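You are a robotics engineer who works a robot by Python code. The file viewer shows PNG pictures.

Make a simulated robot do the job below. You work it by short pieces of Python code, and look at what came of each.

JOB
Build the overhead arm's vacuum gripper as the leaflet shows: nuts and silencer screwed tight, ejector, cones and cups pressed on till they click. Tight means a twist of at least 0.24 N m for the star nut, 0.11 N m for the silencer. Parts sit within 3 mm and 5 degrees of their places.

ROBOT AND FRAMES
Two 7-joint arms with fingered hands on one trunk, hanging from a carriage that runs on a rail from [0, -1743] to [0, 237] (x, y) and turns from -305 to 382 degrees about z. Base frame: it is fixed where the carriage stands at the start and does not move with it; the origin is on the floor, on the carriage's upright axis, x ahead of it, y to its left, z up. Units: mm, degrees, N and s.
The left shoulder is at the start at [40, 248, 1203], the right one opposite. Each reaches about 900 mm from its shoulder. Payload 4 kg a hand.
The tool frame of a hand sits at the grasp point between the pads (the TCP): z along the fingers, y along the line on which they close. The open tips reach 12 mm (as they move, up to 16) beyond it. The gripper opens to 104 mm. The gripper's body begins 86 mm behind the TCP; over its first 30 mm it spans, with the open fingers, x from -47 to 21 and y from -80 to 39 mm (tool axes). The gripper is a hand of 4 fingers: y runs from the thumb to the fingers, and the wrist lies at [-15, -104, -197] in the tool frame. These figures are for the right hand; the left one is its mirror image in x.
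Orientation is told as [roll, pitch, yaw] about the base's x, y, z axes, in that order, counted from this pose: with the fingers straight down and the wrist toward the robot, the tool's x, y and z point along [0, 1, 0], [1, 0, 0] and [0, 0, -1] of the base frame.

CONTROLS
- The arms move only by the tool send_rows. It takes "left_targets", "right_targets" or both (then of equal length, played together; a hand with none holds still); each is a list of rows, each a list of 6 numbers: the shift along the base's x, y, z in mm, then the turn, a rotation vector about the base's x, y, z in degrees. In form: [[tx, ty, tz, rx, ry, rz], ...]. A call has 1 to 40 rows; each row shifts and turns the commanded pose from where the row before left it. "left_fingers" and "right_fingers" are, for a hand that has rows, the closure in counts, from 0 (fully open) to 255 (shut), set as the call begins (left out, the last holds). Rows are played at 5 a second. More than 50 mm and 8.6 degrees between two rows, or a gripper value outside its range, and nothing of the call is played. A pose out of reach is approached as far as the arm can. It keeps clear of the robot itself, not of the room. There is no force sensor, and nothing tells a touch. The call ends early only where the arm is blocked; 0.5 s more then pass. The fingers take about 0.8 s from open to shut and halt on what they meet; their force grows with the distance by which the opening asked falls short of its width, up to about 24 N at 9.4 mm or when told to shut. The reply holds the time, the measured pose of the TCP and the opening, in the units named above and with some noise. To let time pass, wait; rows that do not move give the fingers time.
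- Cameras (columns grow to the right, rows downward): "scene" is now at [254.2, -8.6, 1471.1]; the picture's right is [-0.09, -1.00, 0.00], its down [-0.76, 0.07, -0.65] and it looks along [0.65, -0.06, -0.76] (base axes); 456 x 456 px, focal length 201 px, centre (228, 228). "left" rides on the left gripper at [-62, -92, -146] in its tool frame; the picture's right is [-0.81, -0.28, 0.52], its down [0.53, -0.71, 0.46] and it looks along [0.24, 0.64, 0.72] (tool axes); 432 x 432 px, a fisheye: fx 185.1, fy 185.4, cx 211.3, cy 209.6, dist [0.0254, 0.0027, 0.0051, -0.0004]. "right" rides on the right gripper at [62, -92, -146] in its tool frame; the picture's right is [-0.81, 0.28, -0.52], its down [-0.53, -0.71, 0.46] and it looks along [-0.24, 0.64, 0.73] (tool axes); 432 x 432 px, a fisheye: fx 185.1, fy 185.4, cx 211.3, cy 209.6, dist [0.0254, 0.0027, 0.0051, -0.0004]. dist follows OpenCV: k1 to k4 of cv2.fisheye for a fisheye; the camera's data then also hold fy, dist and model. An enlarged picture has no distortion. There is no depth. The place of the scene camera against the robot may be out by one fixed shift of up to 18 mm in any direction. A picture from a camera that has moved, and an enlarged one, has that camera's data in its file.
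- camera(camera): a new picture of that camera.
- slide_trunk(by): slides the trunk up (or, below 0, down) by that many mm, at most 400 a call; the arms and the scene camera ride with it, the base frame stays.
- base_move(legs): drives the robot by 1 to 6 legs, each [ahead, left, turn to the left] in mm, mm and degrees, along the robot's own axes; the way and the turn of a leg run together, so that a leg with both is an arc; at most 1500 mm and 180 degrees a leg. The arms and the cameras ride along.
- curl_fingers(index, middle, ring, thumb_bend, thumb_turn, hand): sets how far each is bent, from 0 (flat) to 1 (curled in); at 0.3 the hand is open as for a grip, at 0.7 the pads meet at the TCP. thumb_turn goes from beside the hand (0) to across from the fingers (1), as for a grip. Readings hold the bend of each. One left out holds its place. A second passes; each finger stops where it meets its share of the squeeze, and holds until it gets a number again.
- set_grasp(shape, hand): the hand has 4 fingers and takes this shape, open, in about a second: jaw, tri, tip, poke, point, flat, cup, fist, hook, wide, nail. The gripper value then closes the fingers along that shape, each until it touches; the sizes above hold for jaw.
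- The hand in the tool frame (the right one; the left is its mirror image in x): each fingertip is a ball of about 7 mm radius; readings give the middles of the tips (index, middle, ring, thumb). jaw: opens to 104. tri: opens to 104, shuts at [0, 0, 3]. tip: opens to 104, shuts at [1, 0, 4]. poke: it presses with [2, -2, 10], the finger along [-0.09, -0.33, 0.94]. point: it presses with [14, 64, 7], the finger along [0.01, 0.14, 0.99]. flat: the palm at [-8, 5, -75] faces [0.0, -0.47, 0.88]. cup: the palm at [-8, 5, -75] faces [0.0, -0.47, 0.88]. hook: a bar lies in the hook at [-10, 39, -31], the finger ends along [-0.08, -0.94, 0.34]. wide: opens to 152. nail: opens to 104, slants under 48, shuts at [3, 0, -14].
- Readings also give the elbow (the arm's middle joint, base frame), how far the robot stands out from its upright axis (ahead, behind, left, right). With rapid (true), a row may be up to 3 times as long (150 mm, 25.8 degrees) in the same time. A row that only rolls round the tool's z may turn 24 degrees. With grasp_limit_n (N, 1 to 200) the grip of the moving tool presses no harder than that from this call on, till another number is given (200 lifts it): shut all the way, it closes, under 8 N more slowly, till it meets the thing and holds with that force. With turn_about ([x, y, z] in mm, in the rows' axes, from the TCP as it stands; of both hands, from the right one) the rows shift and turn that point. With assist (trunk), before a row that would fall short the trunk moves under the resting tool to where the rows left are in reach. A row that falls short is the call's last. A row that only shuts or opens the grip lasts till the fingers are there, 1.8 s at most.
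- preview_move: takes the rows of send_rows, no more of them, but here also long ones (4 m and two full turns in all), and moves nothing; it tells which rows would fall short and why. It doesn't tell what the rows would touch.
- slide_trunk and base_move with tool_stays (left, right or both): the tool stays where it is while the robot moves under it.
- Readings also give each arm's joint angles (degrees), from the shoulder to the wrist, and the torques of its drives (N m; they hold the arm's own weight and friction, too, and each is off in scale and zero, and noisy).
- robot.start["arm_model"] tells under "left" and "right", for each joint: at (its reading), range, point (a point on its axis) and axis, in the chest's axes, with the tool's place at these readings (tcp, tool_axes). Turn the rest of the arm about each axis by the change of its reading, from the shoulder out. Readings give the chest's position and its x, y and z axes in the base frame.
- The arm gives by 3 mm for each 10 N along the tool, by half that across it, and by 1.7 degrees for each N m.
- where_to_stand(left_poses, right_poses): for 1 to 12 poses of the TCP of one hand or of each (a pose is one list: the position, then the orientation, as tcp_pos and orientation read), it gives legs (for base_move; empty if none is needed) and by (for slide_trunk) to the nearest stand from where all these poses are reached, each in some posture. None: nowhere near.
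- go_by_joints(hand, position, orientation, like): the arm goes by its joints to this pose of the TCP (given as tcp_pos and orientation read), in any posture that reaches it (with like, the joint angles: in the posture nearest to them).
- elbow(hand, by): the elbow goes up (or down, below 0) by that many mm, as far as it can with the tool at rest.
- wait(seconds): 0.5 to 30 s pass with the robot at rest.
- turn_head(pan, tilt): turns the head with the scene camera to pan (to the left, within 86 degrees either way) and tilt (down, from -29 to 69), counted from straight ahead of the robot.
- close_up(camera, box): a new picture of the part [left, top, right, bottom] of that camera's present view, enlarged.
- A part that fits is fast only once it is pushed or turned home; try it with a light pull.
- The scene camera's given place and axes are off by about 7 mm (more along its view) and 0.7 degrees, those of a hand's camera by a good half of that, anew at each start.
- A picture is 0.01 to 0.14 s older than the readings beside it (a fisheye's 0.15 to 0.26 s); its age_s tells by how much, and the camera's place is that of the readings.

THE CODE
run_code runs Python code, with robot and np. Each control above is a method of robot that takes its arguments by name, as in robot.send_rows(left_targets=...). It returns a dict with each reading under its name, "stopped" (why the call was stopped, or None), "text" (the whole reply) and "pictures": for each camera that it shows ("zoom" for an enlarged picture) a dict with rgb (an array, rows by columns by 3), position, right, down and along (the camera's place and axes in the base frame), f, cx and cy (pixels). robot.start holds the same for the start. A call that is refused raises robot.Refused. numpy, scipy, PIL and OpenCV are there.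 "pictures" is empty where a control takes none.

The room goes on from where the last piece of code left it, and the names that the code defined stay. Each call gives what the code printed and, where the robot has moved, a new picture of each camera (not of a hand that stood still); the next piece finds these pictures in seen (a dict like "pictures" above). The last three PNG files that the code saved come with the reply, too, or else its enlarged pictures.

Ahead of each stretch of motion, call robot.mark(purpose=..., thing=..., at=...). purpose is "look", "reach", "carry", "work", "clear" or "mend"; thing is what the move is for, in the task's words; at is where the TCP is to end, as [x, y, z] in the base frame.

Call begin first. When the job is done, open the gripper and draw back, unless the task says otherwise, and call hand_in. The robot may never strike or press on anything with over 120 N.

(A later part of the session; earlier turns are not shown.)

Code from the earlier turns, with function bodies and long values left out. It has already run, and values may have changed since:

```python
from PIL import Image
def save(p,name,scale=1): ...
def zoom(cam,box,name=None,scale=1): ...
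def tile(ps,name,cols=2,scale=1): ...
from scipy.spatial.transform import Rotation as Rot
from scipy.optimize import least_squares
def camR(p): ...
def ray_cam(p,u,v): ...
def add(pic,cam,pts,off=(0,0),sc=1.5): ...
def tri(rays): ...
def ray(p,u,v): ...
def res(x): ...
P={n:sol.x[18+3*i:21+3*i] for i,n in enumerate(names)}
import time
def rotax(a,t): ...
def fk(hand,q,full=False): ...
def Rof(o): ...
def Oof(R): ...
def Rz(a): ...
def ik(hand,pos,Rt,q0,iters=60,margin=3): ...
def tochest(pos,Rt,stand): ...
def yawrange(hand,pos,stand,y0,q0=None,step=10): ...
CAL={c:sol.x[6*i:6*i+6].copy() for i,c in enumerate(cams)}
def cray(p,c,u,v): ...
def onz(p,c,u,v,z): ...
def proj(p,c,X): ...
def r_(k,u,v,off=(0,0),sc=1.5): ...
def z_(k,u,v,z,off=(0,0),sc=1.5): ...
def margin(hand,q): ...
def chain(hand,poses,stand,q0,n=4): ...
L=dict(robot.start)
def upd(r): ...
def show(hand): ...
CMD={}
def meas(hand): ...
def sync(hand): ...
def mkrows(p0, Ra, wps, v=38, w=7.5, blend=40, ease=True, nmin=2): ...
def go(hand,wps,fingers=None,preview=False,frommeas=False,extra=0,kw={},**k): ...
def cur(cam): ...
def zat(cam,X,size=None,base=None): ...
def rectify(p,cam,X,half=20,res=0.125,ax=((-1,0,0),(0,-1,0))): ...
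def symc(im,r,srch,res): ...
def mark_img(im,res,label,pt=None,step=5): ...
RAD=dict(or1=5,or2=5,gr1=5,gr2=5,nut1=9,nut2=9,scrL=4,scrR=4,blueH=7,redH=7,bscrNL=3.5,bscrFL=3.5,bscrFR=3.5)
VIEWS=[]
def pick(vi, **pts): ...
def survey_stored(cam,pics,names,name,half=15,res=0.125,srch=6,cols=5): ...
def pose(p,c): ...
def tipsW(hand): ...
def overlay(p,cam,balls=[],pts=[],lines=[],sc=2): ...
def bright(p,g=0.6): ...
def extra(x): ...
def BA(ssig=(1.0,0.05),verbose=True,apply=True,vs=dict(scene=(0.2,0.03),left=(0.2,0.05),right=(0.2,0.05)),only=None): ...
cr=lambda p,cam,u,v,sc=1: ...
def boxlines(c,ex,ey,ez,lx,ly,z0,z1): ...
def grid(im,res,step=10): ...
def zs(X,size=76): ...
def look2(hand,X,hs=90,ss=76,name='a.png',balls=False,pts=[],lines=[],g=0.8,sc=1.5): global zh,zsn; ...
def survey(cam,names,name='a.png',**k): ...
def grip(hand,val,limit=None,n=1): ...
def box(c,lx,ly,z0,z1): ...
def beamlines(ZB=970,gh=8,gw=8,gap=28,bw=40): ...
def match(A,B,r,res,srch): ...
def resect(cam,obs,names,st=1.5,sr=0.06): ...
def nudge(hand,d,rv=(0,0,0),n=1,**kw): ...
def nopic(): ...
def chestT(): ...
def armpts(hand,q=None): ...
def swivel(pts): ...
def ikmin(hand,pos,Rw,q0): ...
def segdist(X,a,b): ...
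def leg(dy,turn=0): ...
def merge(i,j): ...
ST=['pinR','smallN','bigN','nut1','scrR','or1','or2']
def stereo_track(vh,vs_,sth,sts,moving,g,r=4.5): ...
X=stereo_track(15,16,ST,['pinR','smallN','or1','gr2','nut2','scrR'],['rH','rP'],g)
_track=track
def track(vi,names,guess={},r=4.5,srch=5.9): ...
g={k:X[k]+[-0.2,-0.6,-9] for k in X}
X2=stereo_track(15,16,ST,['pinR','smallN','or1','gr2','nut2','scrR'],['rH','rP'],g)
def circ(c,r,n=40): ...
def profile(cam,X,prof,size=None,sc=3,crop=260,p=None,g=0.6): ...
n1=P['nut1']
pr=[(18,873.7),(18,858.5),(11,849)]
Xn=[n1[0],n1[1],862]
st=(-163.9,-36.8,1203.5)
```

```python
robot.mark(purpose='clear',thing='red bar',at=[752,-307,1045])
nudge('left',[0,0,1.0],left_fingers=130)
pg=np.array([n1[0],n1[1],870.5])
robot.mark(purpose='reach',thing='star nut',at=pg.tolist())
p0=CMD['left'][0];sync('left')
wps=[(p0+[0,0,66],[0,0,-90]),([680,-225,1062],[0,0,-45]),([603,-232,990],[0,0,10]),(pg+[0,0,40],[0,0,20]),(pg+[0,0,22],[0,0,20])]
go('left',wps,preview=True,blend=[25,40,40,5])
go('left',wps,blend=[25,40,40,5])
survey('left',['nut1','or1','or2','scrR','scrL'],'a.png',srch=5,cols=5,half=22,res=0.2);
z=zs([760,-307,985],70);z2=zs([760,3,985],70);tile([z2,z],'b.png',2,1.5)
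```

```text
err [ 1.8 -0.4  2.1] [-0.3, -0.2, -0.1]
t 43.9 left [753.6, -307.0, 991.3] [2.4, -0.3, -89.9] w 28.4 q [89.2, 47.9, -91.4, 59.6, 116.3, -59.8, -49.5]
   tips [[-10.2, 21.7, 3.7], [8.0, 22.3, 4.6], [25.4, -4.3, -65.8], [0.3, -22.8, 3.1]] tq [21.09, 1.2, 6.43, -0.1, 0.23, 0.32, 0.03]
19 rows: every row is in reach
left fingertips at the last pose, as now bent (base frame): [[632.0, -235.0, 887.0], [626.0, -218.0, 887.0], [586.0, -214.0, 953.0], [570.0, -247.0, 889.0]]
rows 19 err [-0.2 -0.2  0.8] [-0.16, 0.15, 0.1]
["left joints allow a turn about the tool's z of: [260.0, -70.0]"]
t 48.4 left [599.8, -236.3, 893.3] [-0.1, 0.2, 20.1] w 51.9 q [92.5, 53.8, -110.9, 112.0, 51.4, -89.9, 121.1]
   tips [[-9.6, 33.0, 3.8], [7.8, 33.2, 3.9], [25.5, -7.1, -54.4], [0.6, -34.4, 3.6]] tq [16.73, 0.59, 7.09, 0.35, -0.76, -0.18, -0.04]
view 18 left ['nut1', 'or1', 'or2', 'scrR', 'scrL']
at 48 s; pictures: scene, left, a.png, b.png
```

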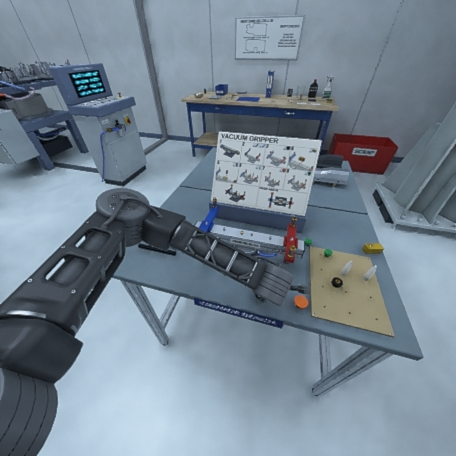

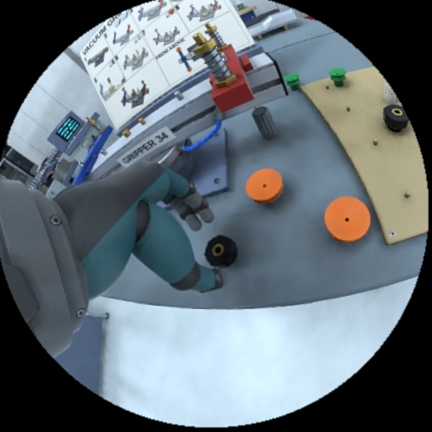

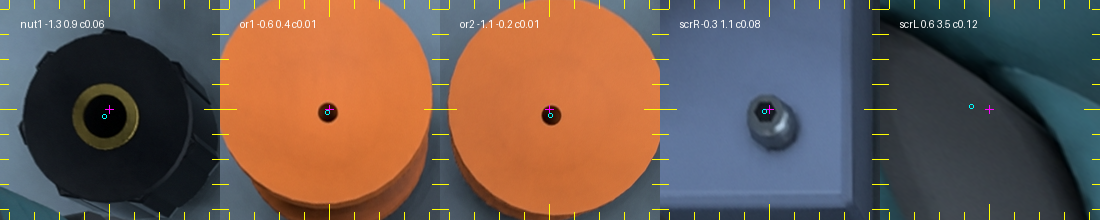

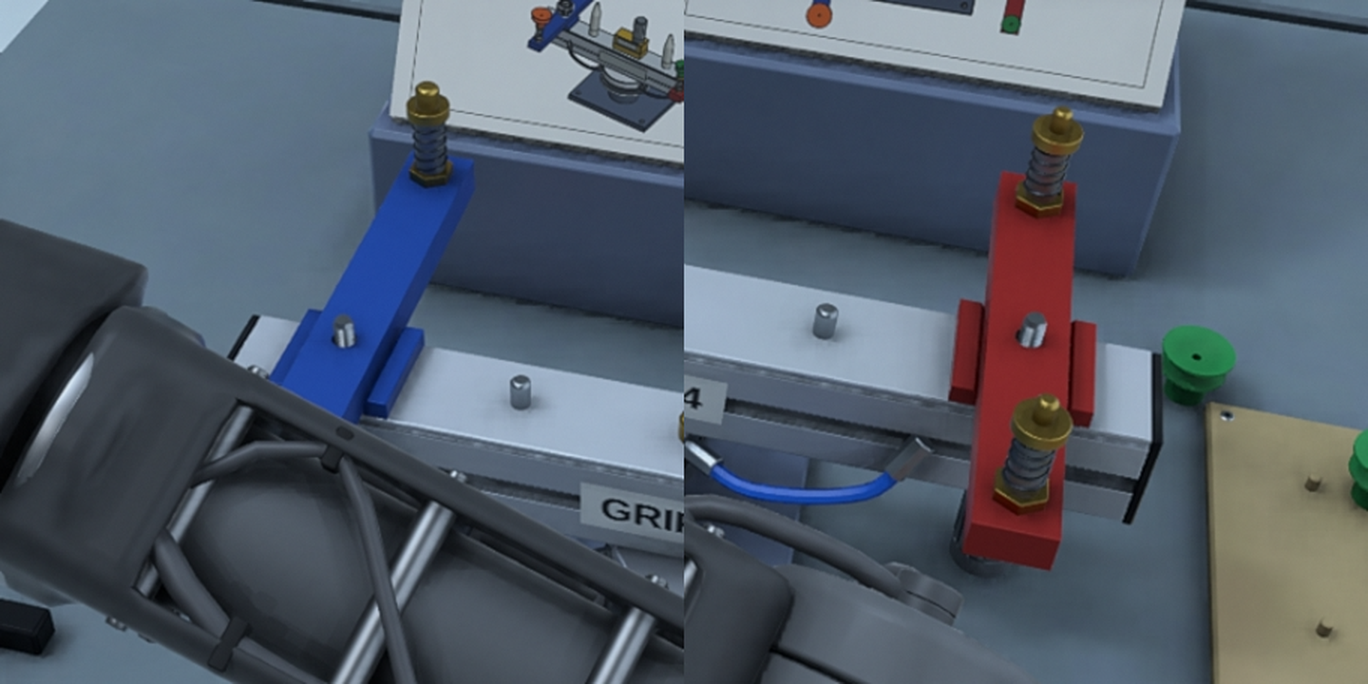

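```python
pick(18,nut1=(105,117),scrL=None)
zsil=zat('left',P['sil']+[0,0,30],72);zor=zat('left',P['or1']-[0,0,10],72)
A=profile('left',P['sil']+[0,0,25],[(12,849),(13,857),(13,897),(13,903)],p=zsil,crop=300,sc=2.5)
B=profile('left',P['or1']-[0,0,10],[(21,874),(21,872),(19,863),(8,849)],p=zor,crop=300,sc=2)
tile([A,B],'a.png',2)
go('left',[(pg+[-0.3,0.3,-0.5],[0,0,20])],v=14)
grip('left',255)
zn=zat('left',P['nut1'],72);Image.fromarray(overlay(bright(zn),'left',[(t,7) for t in tipsW('left')],sc=1.5)).save('b.png')
```

```text
rows 4 err [ 1.   0.3 -0.1] [-0.26, 0.12, 0.0]
["left joints allow a turn about the tool's z of: [80.0, -70.0]"]
t 49.6 left [600.7, -235.5, 869.9] [-0.2, 0.2, 20.0] w 51.9 q [89.8, 52.9, -111.5, 110.5, 49.2, -88.2, 122.3]
   tips [[-9.6, 33.0, 3.8], [7.8, 33.2, 3.9], [25.5, -7.1, -54.4], [0.6, -34.4, 3.6]] tq [16.73, 0.02, 6.91, 0.27, -0.73, -0.25, 0.03]
t 51.1 left [600.6, -235.5, 870.1] [-0.2, 0.2, 20.0] w 28.1 q [89.8, 53.0, -111.5, 110.5, 49.3, -88.1, 122.3]
   tips [[-8.4, 20.2, 3.5], [7.4, 19.1, 4.0], [25.6, -7.7, -56.9], [-0.4, -21.5, 3.0]] tq [16.74, 0.21, 7.0, 0.26, -0.72, -0.28, 0.05]
at 51 s; pictures: scene, left, a.png, b.png
```

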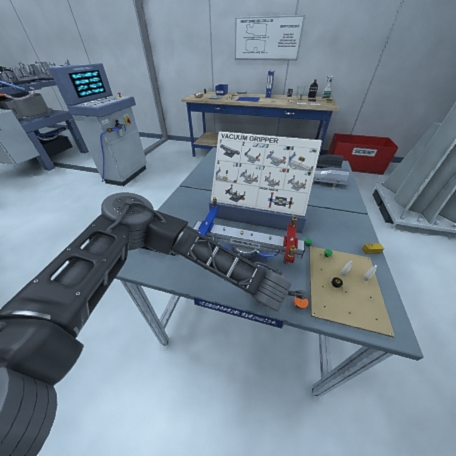

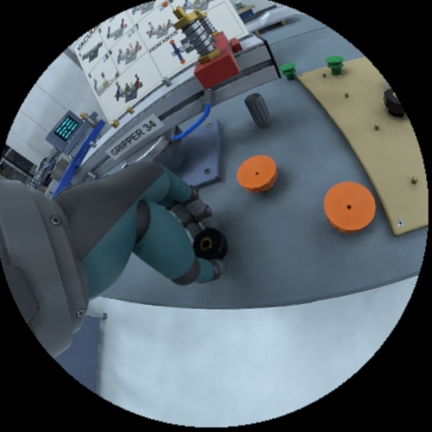

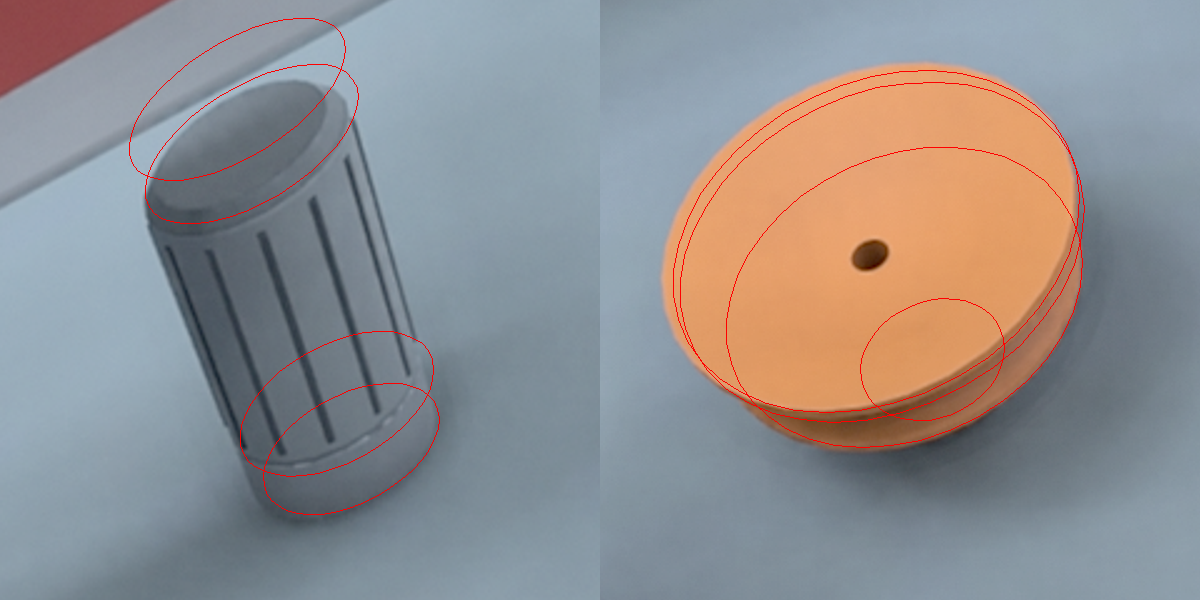

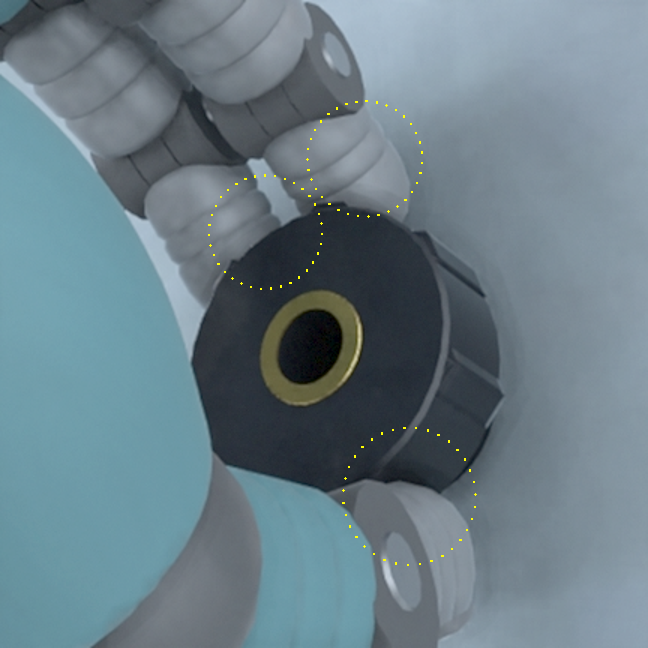

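```python
zn_table=zn
robot.mark(purpose='carry',thing='star nut',at=[760.3,3.2,1016])
p0=CMD['left'][0]
wps=[(p0+[0,0,60],[0,0,20]),([625,-170,1055],[0,0,45]),([752,-10,1060],[0,0,92]),([760.3,3.2,1022],[0,0,100])]
go('left',wps,preview=True,blend=[30,60,20])
```

```text
15 rows: every row is in reach
left fingertips at the last pose, as now bent (base frame): [[764.0, 24.0, 1017.0], [748.0, 20.0, 1017.0], [736.0, -8.0, 1078.0], [764.0, -19.0, 1018.0]]
at 51 s; pictures: scene
```

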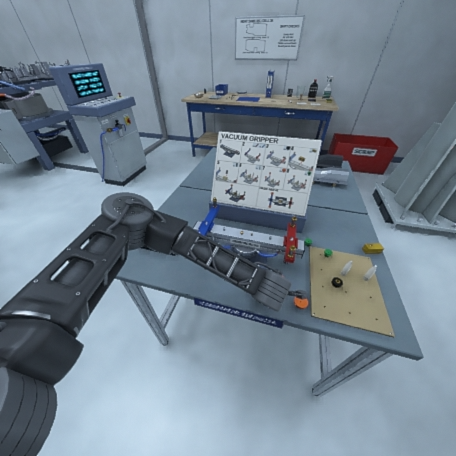

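```python
go('left',wps,blend=[30,60,20])
pt,Rt=meas('left')
P['nA']=pt+Rt@[0,0,-3.5];RAD['nA']=9
P['bF']=np.array([870,3.2,1030.5]);P['bN']=np.array([651,3.2,1030.5])
survey('left',['nA','studB','pinL','bigN','smallN','bF','bN','scrL','pinR','scrR'],'a.png',srch=5,cols=5,half=12);
look2('left',P['nA'],hs=110,ss=60,name='c.png')
```

```text
rows 15 err [-0.4 -1.7 -0.6] [-0.31, 0.05, -0.3]
["left joints allow a turn about the tool's z of: [240.0, -40.0]"]
t 54.6 left [759.9, 1.5, 1021.4] [0.1, 0.3, 99.7] w 23.9 q [106.1, 60.2, -113.0, 68.5, 77.5, -113.5, 138.9]
   tips [[-8.4, 20.2, 3.5], [9.9, 17.6, 2.4], [24.9, -4.2, -66.1], [-0.8, -21.3, 2.9]] tq [16.96, -3.39, 6.39, -1.39, -0.64, -0.4, 0.07]
view 19 left ['nA', 'studB', 'pinL', 'bigN', 'smallN', 'bF', 'bN', 'scrL', 'scrR']
at 55 s; pictures: scene, left, a.png, c.png
```

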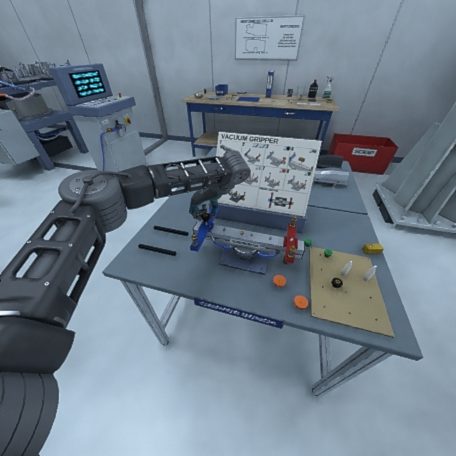

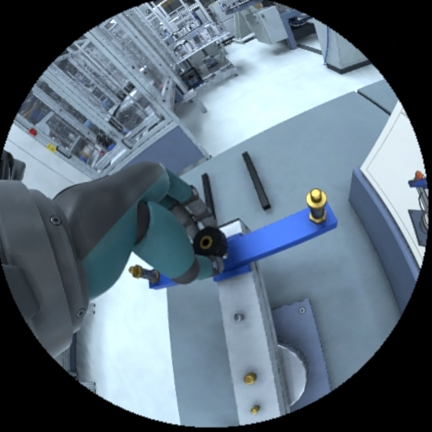

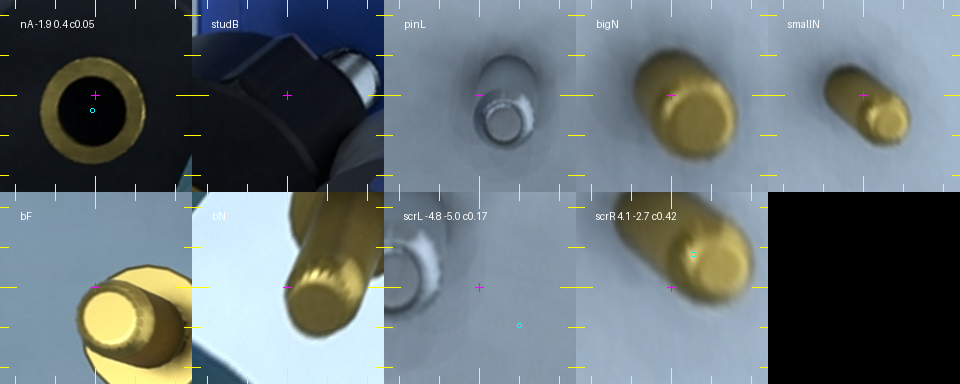

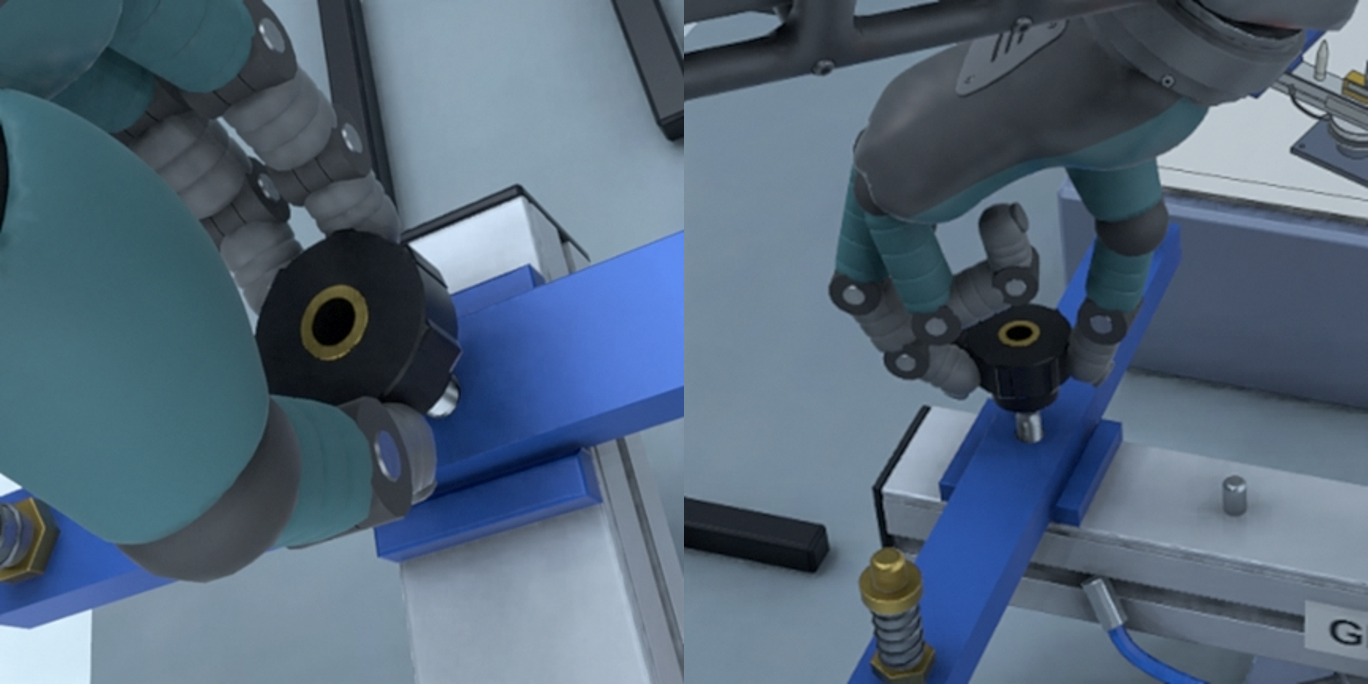

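```python
from scipy.ndimage import map_coordinates,gaussian_filter,gaussian_filter1d
def edges(p,cam,X,r0,r1,fn,sign=-1,res=0.1,n=72,thr=0.35):
    half=r1+2;im=rectify(p,cam,X,half,res).astype(float);f=gaussian_filter(fn(im),1.0);c=(f.shape[0]-1)/2
    rr=np.arange(r0,r1,res/2);out=[];st=[]
    for th in np.linspace(0,2*np.pi,n,endpoint=False):
        pr=map_coordinates(f,[c+rr*np.cos(th)/res,c+rr*np.sin(th)/res],order=1)
        g=gaussian_filter1d(pr,2,order=1)*sign;i=np.argmax(g)
        lo,hi=max(i-5,0),min(i+6,len(g));w=np.clip(g[lo:hi]-g[i]*0.5,0,None);r=(rr[lo:hi]*w).sum()/max(w.sum(),1e-9)
        out.append(np.array(X,float)+[-r*np.cos(th),-r*np.sin(th),0]);st.append(g[i] if 2<i<len(g)-3 else 0)
    st=np.array(st);ok=st>thr*np.percentile(st,80)
    uv=proj(p,cam,np.array(out)[ok])
    return np.array([ray_cam(p,u,v) for u,v in uv])
def fitcircle(views,X0,r,fixr=False,zprior=None):
    def f(x):
        n=np.array([x[3],x[4],1]);n=n/np.linalg.norm(n);out=[]
        for k,(o,R,D,sg) in enumerate(views):
            d=D@R.T;t=((x[:3]-o)@n)/(d@n);Q=o+d*t[:,None]
            out.append((np.linalg.norm(Q-x[:3],axis=1)-x[5]-x[6+k])/sg)
        out.append(x[6:]/0.03);out.append([(x[5]-r)/(0.01 if fixr else 2)])
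        if zprior is not None: out.append([(x[2]-zprior[0])/zprior[1]])
        return np.concatenate(out)
    s=least_squares(f,np.r_[X0,0,0,r,np.zeros(len(views))],loss='cauchy',f_scale=1.5)
    x=s.x;print('circle',np.round(x[:3],2).tolist(),'tilt(x,y) deg',np.round(np.degrees(x[3:5]),1).tolist(),'r %.2f'%x[5],'med res %.2f'%np.median(np.abs(s.fun)),[len(v[2]) for v in views])
    n=np.array([x[3],x[4],1]);return x[:3],n/np.linalg.norm(n),x[5]
brass=lambda im:im[...,0]+im[...,1]-1.0*im[...,2]
pick(19,pinL=(503,123),bigN=(698,122),smallN=(888,122),bF=(109,317),bN=(316,310),scrL=None,scrR=None)
survey('scene',['nA','pinL','bigN','smallN','bN','scrL','or1','or2','pinR','studR'],'a.png',srch=5,cols=5,half=12);
```

```text
view 20 scene ['nA', 'pinL', 'bigN', 'smallN', 'bN', 'scrL', 'or1', 'or2', 'pinR', 'studR']
at 55 s; pictures: a.png
```

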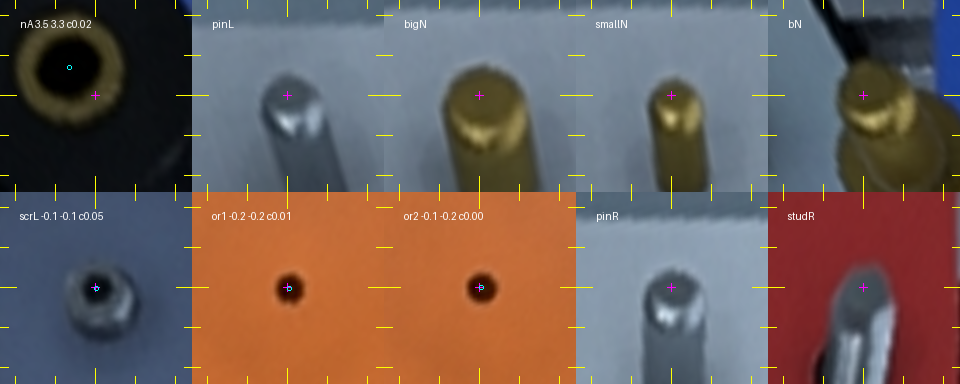

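```python
pick(20,pinL=(288,93),bigN=(481,94),smallN=(673,95),bN=(872,83),pinR=(673,288),studR=(865,288))
VS=dict(scene=(0.3,0.05),left=(1.2,0.1),right=(1.2,0.1))
t0=time.time();BA(vs=VS,verbose=2);print(time.time()-t0)
STAT=['studB','studR','pinL','pinR','bigN','smallN','scrL','scrR','or1','or2','gr1','gr2','nut2','bN','cone1','cone2','bscrNL']
def vpose(vi,names=None):
    v=VIEWS[vi];cam=v['cam'];ks=[n for n in (names or STAT) if n in v['obs']]
    return resect(cam,v['obs'],ks,*( (0.4,0.06) if cam=='scene' else (1.3,0.11)))
def ringfit(vis,name,r=6.6,fn=brass,dr=1.6,sign=-1,**k):
    views=[]
    for vi in vis:
        v=VIEWS[vi];cam=v['cam'];p,u,w=v['obs'][name];o,R,e=vpose(vi)
        X=onz(p,cam,u,w,P[name][2]);views.append((o,R,edges(p,cam,X,r-dr,r+dr,fn,sign),0.1 if cam=='scene' else 0.04))
    return fitcircle(views,P[name],r,**k)
C,N,r_=ringfit([19,20],'nA');print(P['nA'],P['studB'],P['bN'],'bottom',C-N*24.5-P['studB'])
nopic()
```

```text
cost 105.9 n 843
scene [-4.32, -0.71, 9.79, -0.09, -0.33, -0.17] sd [1.25, 3.19, 3.48, 0.07, 0.08, 0.08]
left [1.62, 0.14, 2.95, -0.29, 0.05, -0.41] sd [0.43, 0.46, 0.84, 0.07, 0.07, 0.08]
right [-0.06, -1.25, -10.88, 0.1, -0.38, -0.11] sd [0.65, 0.62, 1.53, 0.11, 0.1, 0.09]
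shift [ 2.  -0.7 -2.6] stands [[-0.0, 0.0, 0.0], [-0.08, -0.16, 0.02], [0.13, -0.18, -0.02], [0.29, 0.3, 0.01]]
 v 0 scene [-0.06, -0.12, 0.03, -0.02, -0.0, -0.02] rms 0.12 []
 v 1 left [0.27, -0.81, -1.04, 0.09, -0.05, 0.12] rms 0.23 []
 v 2 right [-0.09, 0.02, -0.09, 0.03, 0.04, 0.03] rms 0.11 []
 v 3 scene [-0.0, 0.04, -0.11, -0.03, -0.03, 0.02] rms 0.23 [('ejN', 0.8)]
 v 4 right [-0.27, 0.54, -0.4, 0.01, -0.02, -0.01] rms 0.14 []
 v 5 left [0.39, 0.58, 0.56, -0.05, -0.01, 0.06] rms 0.17 []
 v 6 left [0.14, 0.49, -0.27, -0.08, 0.09, 0.03] rms 0.11 []
 v 7 left [-0.33, 0.57, -0.24, -0.05, -0.04, -0.0] rms 0.10 []
 v 8 left [-1.27, -1.6, -0.13, 0.02, -0.01, -0.06] rms 0.15 []
 v 9 scene [0.13, -0.07, 0.15, 0.03, 0.0, -0.02] rms 0.26 []
 v 10 left [-0.26, 0.69, 0.09, -0.06, 0.0, -0.06] rms 0.13 []
 v 11 scene [0.08, 0.07, 0.02, 0.04, -0.01, 0.01] rms 0.19 []
 v 12 left [0.33, -1.23, 1.67, -0.04, 0.14, -0.16] rms 0.17 []
 v 13 left [0.48, -0.42, 0.27, -0.01, 0.07, 0.07] rms 0.09 []
 v 14 left [-0.27, 0.89, -0.6, 0.07, -0.03, -0.03] rms 0.14 []
 v 15 left [-1.04, -0.88, 0.2, 0.04, 0.12, -0.04] rms 0.07 []
 v 16 scene [-0.1, 0.03, 0.04, -0.02, 0.0, 0.0] rms 0.09 []
 v 18 left [1.28, -0.31, -1.32, 0.01, 0.03, -0.06] rms 0.08 []
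 v 19 left [2.4, 2.62, -0.08, -0.14, -0.06, 0.01] rms 0.11 []
 v 20 scene [0.02, 0.01, -0.04, -0.01, 0.01, 0.0] rms 0.10 []
12.535841226577759
circle [761.94, 3.9, 1025.96] tilt(x,y) deg [1.5, 0.4] r 6.49 med res 1.02 [72, 72]
[ 761.8    4.1 1025.9] [760.1   3.  995.5] [ 652.3    2.1 1030.7] bottom [1.2 0.7 5.9]
at 55 s; pictures: z.png
```

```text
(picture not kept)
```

```python
MOUNT=dict(left=np.array([-62,-92,-146.]),right=np.array([62,-92,-146.]))
def intool(hand,X,o,p):
    # X world point, o resected camera centre, p any picture of that view
    Rt=meas(hand)[1];return MOUNT[hand]+Rt.T@(X-o+camR(p)@CAL[hand][:3])
o,Rc,e=vpose(19);print('nut in tool',intool('left',C,o,VIEWS[19]['base']),'stated cam in tool',meas('left')[1].T@(VIEWS[19]['base']['position']-meas('left')[0]))
nudge('left',[-1.4,-0.8,-4.3],n=2)
X=stereo_track(19,20,['pinL','bigN','smallN','bN'],['pinL','bigN','smallN','bN','scrL','or1'],['nA'],{'nA':P['nA']+[-1.4,-0.8,-4.3]},r=5.5)
print(X['nA']-P['studB']);nopic()
```

```text
nut in tool [ 0.5 -0.5 -4.1] stated cam in tool [ -61.9  -91.5 -146.7]
err [-0.3  0.8  0.4] [-0.31, 0.05, -0.4]
t 55.4 left [758.6, 3.2, 1018.1] [0.1, 0.3, 99.6] w 23.9 q [105.8, 60.6, -113.0, 69.3, 77.5, -113.2, 139.5]
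   tips [[-8.2, 19.1, 3.4], [9.9, 17.6, 2.4], [24.9, -4.2, -66.1], [-0.4, -21.2, 3.1]] tq [17.53, -3.28, 6.52, -1.6, -0.54, -0.51, 0.05]
resect [3.36, 2.2, -1.1, -0.01, -0.06, -0.06] [0.04, 0.07, -0.02, -0.0, -0.0, 0.02] {}
nA [ 759.8    3.5 1021.2] miss 0.03
[-0.3  0.5 25.6]
at 55 s; pictures: scene, left, z.png
```

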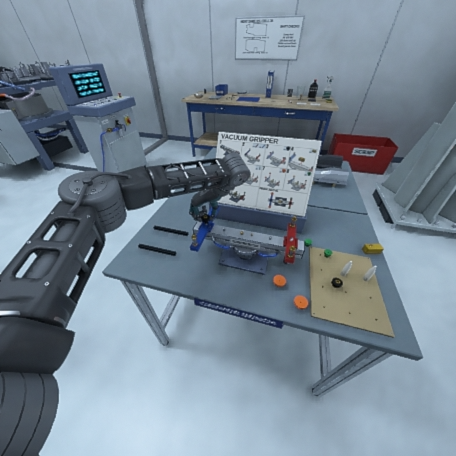

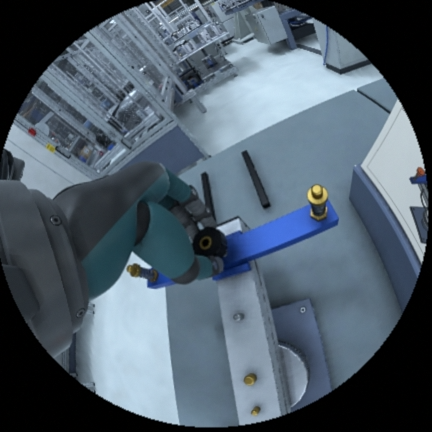

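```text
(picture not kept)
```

```python
nudge('left',[0.4,-0.3,-4.5],n=3)
X=stereo_track(19,20,['pinL','bigN','smallN','bN'],['pinL','bigN','smallN','bN','scrL','or1'],['nA'],{'nA':X['nA']+[0.4,-0.3,-4]},r=5.5)
print(X['nA']-P['studB'])
look2('left',P['studB']+[0,0,10],hs=80,ss=45,name='a.png')
r=robot.preview_move(left_targets=[[0,0,0,0,0,-20]]*11);print(r['text'])
```

```text
err [-0.1  0.5 -0.4] [-0.31, 0.05, -0.4]
t 56.5 left [759.2, 2.6, 1012.8] [0.1, 0.3, 99.6] w 24.0 q [105.2, 60.5, -112.9, 69.0, 77.5, -112.7, 139.6]
   tips [[-8.2, 19.1, 3.4], [9.2, 18.9, 3.8], [24.9, -4.2, -66.1], [3.1, -22.2, 1.7]] tq [17.28, -4.27, 6.49, -1.73, -0.51, -0.4, -0.04]
resect [2.19, 2.11, 0.35, 0.01, -0.03, 0.01] [0.06, 0.05, -0.05, -0.01, 0.0, 0.02] {'bN': 0.57, 'pinL': 0.93}
nA [ 759.4    3.3 1017.7] miss 0.21
[-0.7  0.3 22.2]
every row is in reach
left fingertips at the last pose, as now bent (base frame): [[741.0, -11.0, 1008.0], [756.0, -19.0, 1008.0], [781.0, -8.0, 1078.0], [771.0, 19.0, 1011.0]]
at 56 s; pictures: scene, left, a.png
```

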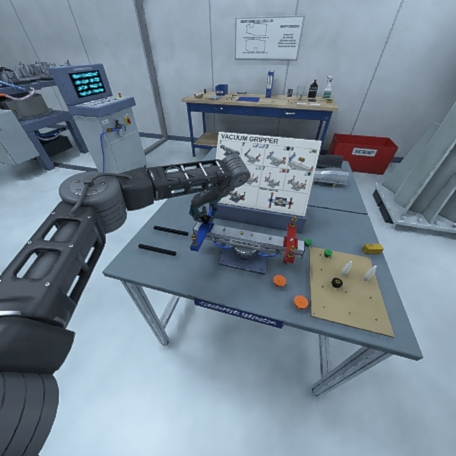

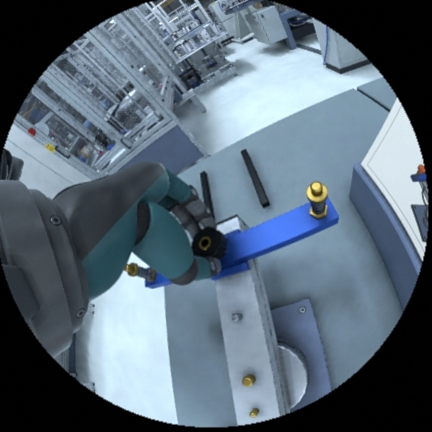

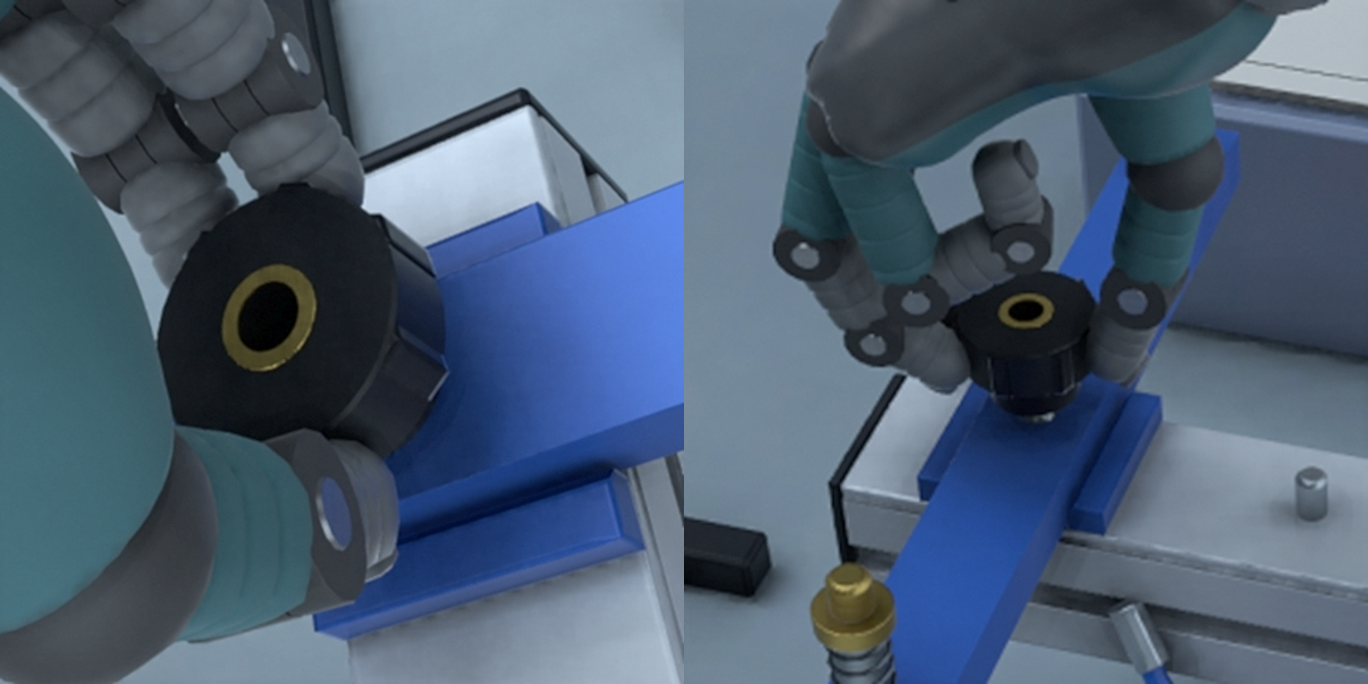

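```python
def incam(hand,X,r=6.55):
    # ring centre in the hand camera's own axes, depth from the ring's size
    p=zat(hand,X);im=rectify(p,hand,X,15);a,b,c=symc(im,9,6,0.125);X=X+[-a,-b,0]
    o,R=pose(p,hand);D=edges(p,hand,X,r-1.6,r+1.6,brass)
    C,N,_=fitcircle([(o,R,D,0.04)],X,r,fixr=True)
    return intool(hand,C,o,p),meas(hand)[1].T@N
print(incam('left',X['nA'],6.49))
nudge('left',[0.3,-0.2,-3],n=2)
X=stereo_track(19,20,['pinL','bigN','smallN','bN'],['pinL','bigN','smallN','bN','scrL','or1'],['nA'],{'nA':X['nA']+[0.3,-0.2,-2]},r=5.5)
print(X['nA']-P['studB']);print(incam('left',X['nA'],6.49))
look2('left',P['studB']+[0,0,10],hs=80,ss=45,name='a.png')
```

```text
circle [756.96, 1.17, 1017.0] tilt(x,y) deg [0.6, 0.3] r 6.49 med res 0.52 [72]
(array([ 1.7, -0.4, -4. ]), array([-0., -0., -1.]))
err [-1.8  1.1 -0.1] [-0.31, 0.05, -0.4]
t 57.1 left [757.8, 3.0, 1010.1] [0.1, 0.3, 99.6] w 23.9 q [105.0, 60.4, -112.9, 69.0, 77.5, -112.5, 139.6]
   tips [[-8.2, 19.1, 3.4], [9.2, 18.9, 3.8], [24.9, -4.2, -66.1], [2.0, -21.3, 2.9]] tq [17.28, -3.94, 6.26, -1.6, -0.4, -0.62, -0.05]
resect [2.36, 1.05, 1.4, -0.03, -0.02, -0.02] [0.08, 0.08, -0.07, -0.0, -0.0, 0.02] {'bN': 0.39}
nA [ 759.5    3.3 1015.9] miss 0.09
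[-0.6  0.3 20.3]
circle [757.22, 2.17, 1014.81] tilt(x,y) deg [0.5, 0.2] r 6.49 med res 0.39 [72]
(array([ 1.4, -0.4, -4.1]), array([-0., -0., -1.]))
at 57 s; pictures: scene, a.png
```

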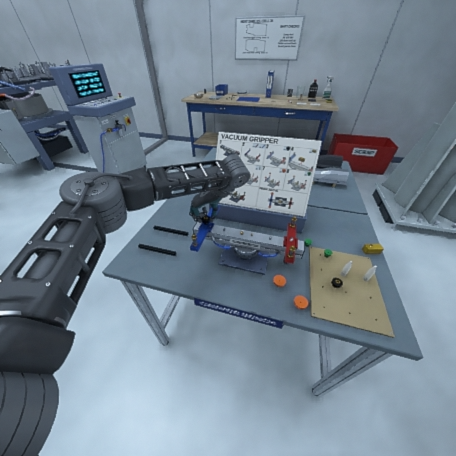

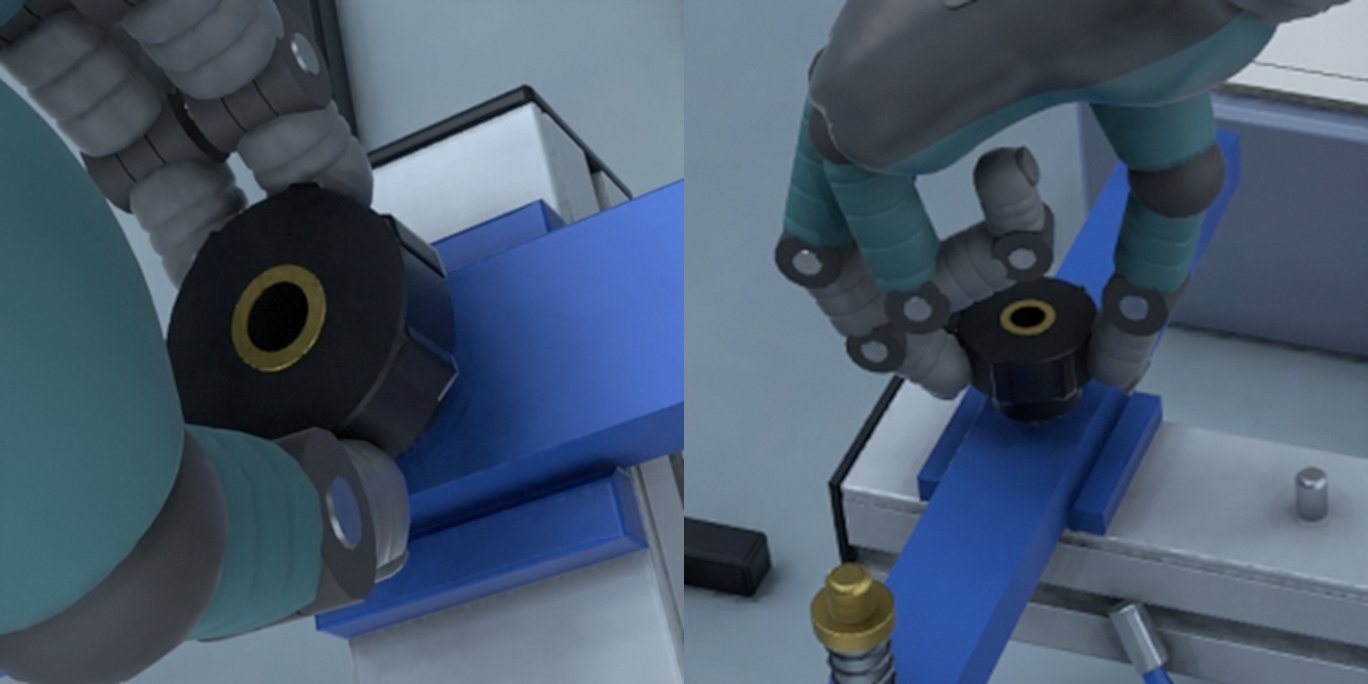

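```python
def force(hand,tq0,tq1=None):
    # rough vertical force on the tool (N, + = pushed up) from the change of joint torques
    pts,axs=armpts(hand);p=meas(hand)[0];J=np.cross(axs,p-pts)/1000
    d=np.array(tq1 if tq1 is not None else L[hand+'_joint torques'])-np.array(tq0)
    w=1/np.array([0.5,0.5,0.35,0.35,0.1,0.1,0.05])
    F=np.linalg.lstsq(np.vstack([-J*w[:,None],np.diag([.15,.15,.01])]),np.r_[d*w,0,0,0],rcond=None)[0]
    return F
tq0=[17.28,-4.0,6.4,-1.65,-0.5,-0.5,0.0]
nudge('left',[0,0,-3],n=2)
X=stereo_track(19,20,['pinL','bigN','smallN'],['pinL','bigN','smallN','bN','scrL','or1'],['nA'],{'nA':X['nA']+[0,0,-2]},r=5.5)
print(X['nA']-P['studB']);print(incam('left',X['nA'],6.49));print(force('left',tq0));nopic()
```

```text
err [-2.2  1.   2.4] [-0.3, -0.05, -0.3]
t 57.6 left [757.4, 2.9, 1009.6] [0.0, 0.3, 99.7] w 24.3 q [104.9, 60.5, -112.9, 69.3, 77.4, -112.5, 139.9]
   tips [[-7.8, 20.4, 2.6], [9.1, 17.5, 3.8], [24.9, -4.2, -66.1], [1.4, -21.1, 3.3]] tq [14.33, -2.65, 5.42, -0.48, 0.07, 0.23, -0.01]
resect [2.71, 1.49, 0.03, -0.02, -0.04, -0.06] [0.05, 0.06, -0.07, -0.01, -0.0, 0.01] {'scrL': 0.95}
nA [ 760.1    3.  1014.8] miss 0.14
[ 0.1 -0.1 19.2]
circle [757.27, 1.24, 1014.68] tilt(x,y) deg [0.5, -0.9] r 6.49 med res 0.51 [72]
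(array([ 1. , -0.4, -4.8]), array([-0., -0., -1.]))
[-0.6  0.9  6.8]
at 58 s; pictures: scene, z.png
```

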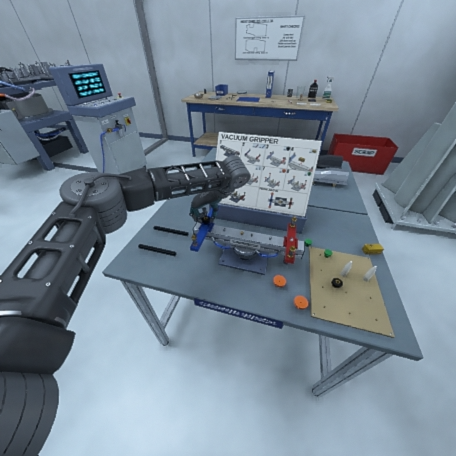

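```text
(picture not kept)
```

```python
def roll(hand,deg,shift=(0,0,0),step=18,**kw):
    n=max(1,int(np.ceil(abs(deg)/step)));wt=np.ones(n)
    if n>=4: wt=np.r_[0.5,np.ones(n-1),0.5]
    wt/=wt.sum();rows=[[*(np.array(shift,float)*w).tolist(),0,0,float(deg*w)] for w in wt]
    r=upd(robot.send_rows(**{hand+'_targets':rows},**kw))
    CMD[hand]=(CMD[hand][0]+shift,Rz(deg)@CMD[hand][1])
    p,R=meas(hand);print('rows',len(rows),'err',p-CMD[hand][0],np.round(Rot.from_matrix(R@CMD[hand][1].T).as_rotvec(degrees=True),2).tolist());show(hand)
    ex=[l for l in r['text'].split('\n') if not any(l.startswith(x) for x in ('t:','left_','right_','trunk t','robot x','stands','chest','head'))];print(ex)
    return r
robot.mark(purpose='work',thing='star nut',at=[760,3,1006])
def nutz(vs_,stat,name,stud,zguess,r=6.49):
    os_=track(vs_,stat,r=6);ks=[k for k in stat if os_[k][4]>0.93]
    o,R,e=resect('scene',os_,ks,st=0.4,sr=0.06) if ks else (*pose(zs(stud),'scene'),0)
    X=np.array([stud[0],stud[1],zguess]);p=zs(X);im=rectify(p,'scene',X,15);a,b,c=symc(im,9,5,0.125)
    u,v=proj(p,'scene',X+[-a,-b,0]);d=R@ray_cam(p,u,v)
    t=((stud[:2]-o[:2])@d[:2])/(d[:2]@d[:2]);Q=o+d*t
    print(name,'top z %.2f'%Q[2],'side miss %.2f'%np.cross(d[:2]/np.linalg.norm(d[:2]),Q[:2]-stud[:2]),'c %.2f'%c,ks);return Q[2]
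SB=['pinL','bigN','smallN','bN','scrL','or1']
nutz(20,SB,'nA',P['studB'],1015)
try:
    roll('left',-110,shift=(-0.3,-0.5,0),step=15)
except robot.Refused as e:
    print(e);roll('left',-110,shift=(-0.3,-0.5,0),step=8.4)
nutz(20,SB,'nA',P['studB'],1014);print(incam('left',np.array([760,3,1014.]),6.49))
look2('left',P['studB']+[0,0,10],hs=80,ss=45,name='a.png')
```

```text
nA top z 1014.90 side miss 0.01 c 0.03 ['pinL', 'bigN', 'smallN', 'bN', 'scrL', 'or1']
rows 9 err [1.  1.4 2.7] [-0.12, -0.08, 0.2]
t 59.8 left [760.3, 2.8, 1009.9] [-0.1, -0.1, -9.8] w 24.7 q [110.4, 92.7, -109.5, 100.6, 66.1, -61.4, 40.8]
   tips [[-7.8, 20.4, 2.6], [9.1, 17.5, 3.8], [24.9, -4.2, -66.1], [1.4, -21.1, 3.3]] tq [8.66, -7.63, 7.17, 2.61, 1.02, 1.11, 0.09]
["left joints allow a turn about the tool's z of: [130.0, -160.0]"]
nA top z 1014.48 side miss -0.00 c 0.14 ['pinL', 'bigN', 'smallN', 'bN', 'or1']
circle [758.0, 5.08, 1016.42] tilt(x,y) deg [-0.2, -0.8] r 6.49 med res 0.59 [72]
(array([ 1.4, -1. , -5.8]), array([-0.,  0., -1.]))
at 60 s; pictures: scene, left, a.png
```

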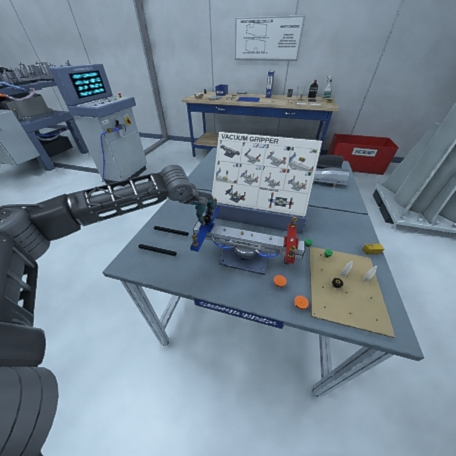

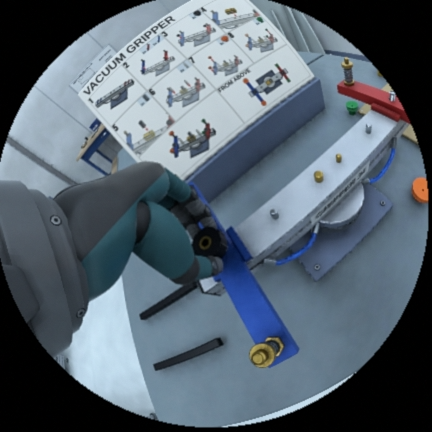

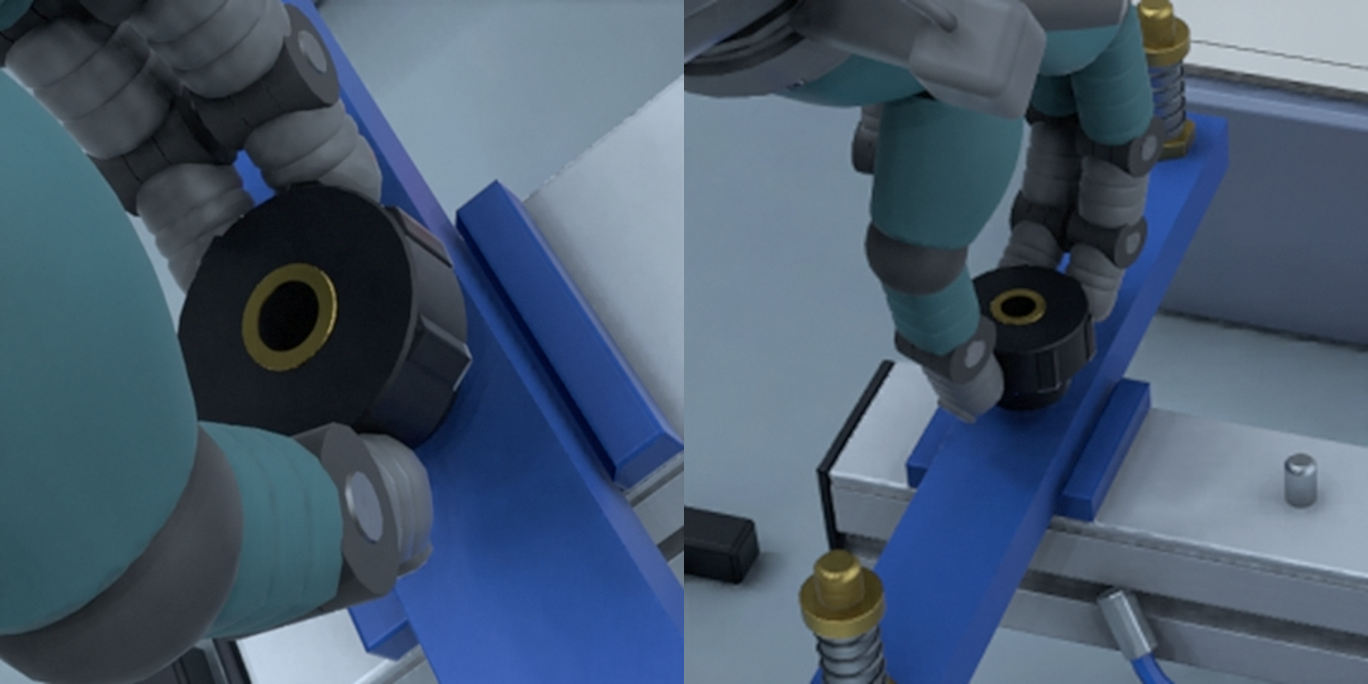

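```python
roll('left',-120,shift=(-0.7,1.2,0),step=16)
nutz(20,SB,'nA',P['studB'],1014);print(incam('left',np.array([760,3,1014.]),6.49))
look2('left',P['studB']+[0,0,10],hs=80,ss=45,name='a.png')
```

```text
rows 9 err [ 2.3 -1.4  1.8] [-0.1, -0.44, 0.1]
t 62.0 left [760.9, 1.2, 1009.0] [0.4, 0.2, -129.9] w 23.9 q [97.2, 61.6, -105.9, 38.3, 132.9, -102.9, -114.4]
   tips [[-8.6, 18.8, 3.2], [8.5, 17.9, 3.1], [24.9, -4.2, -66.1], [-0.4, -21.8, 2.4]] tq [14.41, -0.86, 3.76, -0.48, 0.47, -1.9, 0.25]
["left joints allow a turn about the tool's z of: [20.0, -280.0]"]
nA top z 1011.91 side miss -0.92 c 0.27 ['pinL', 'bigN', 'smallN', 'bN', 'scrL', 'or1']
circle [761.29, -0.14, 1013.28] tilt(x,y) deg [-0.0, 0.1] r 6.49 med res 0.32 [72]
(array([ 1.2, -0.7, -3.3]), array([ 0., -0., -1.]))
at 62 s; pictures: scene, left, a.png
```

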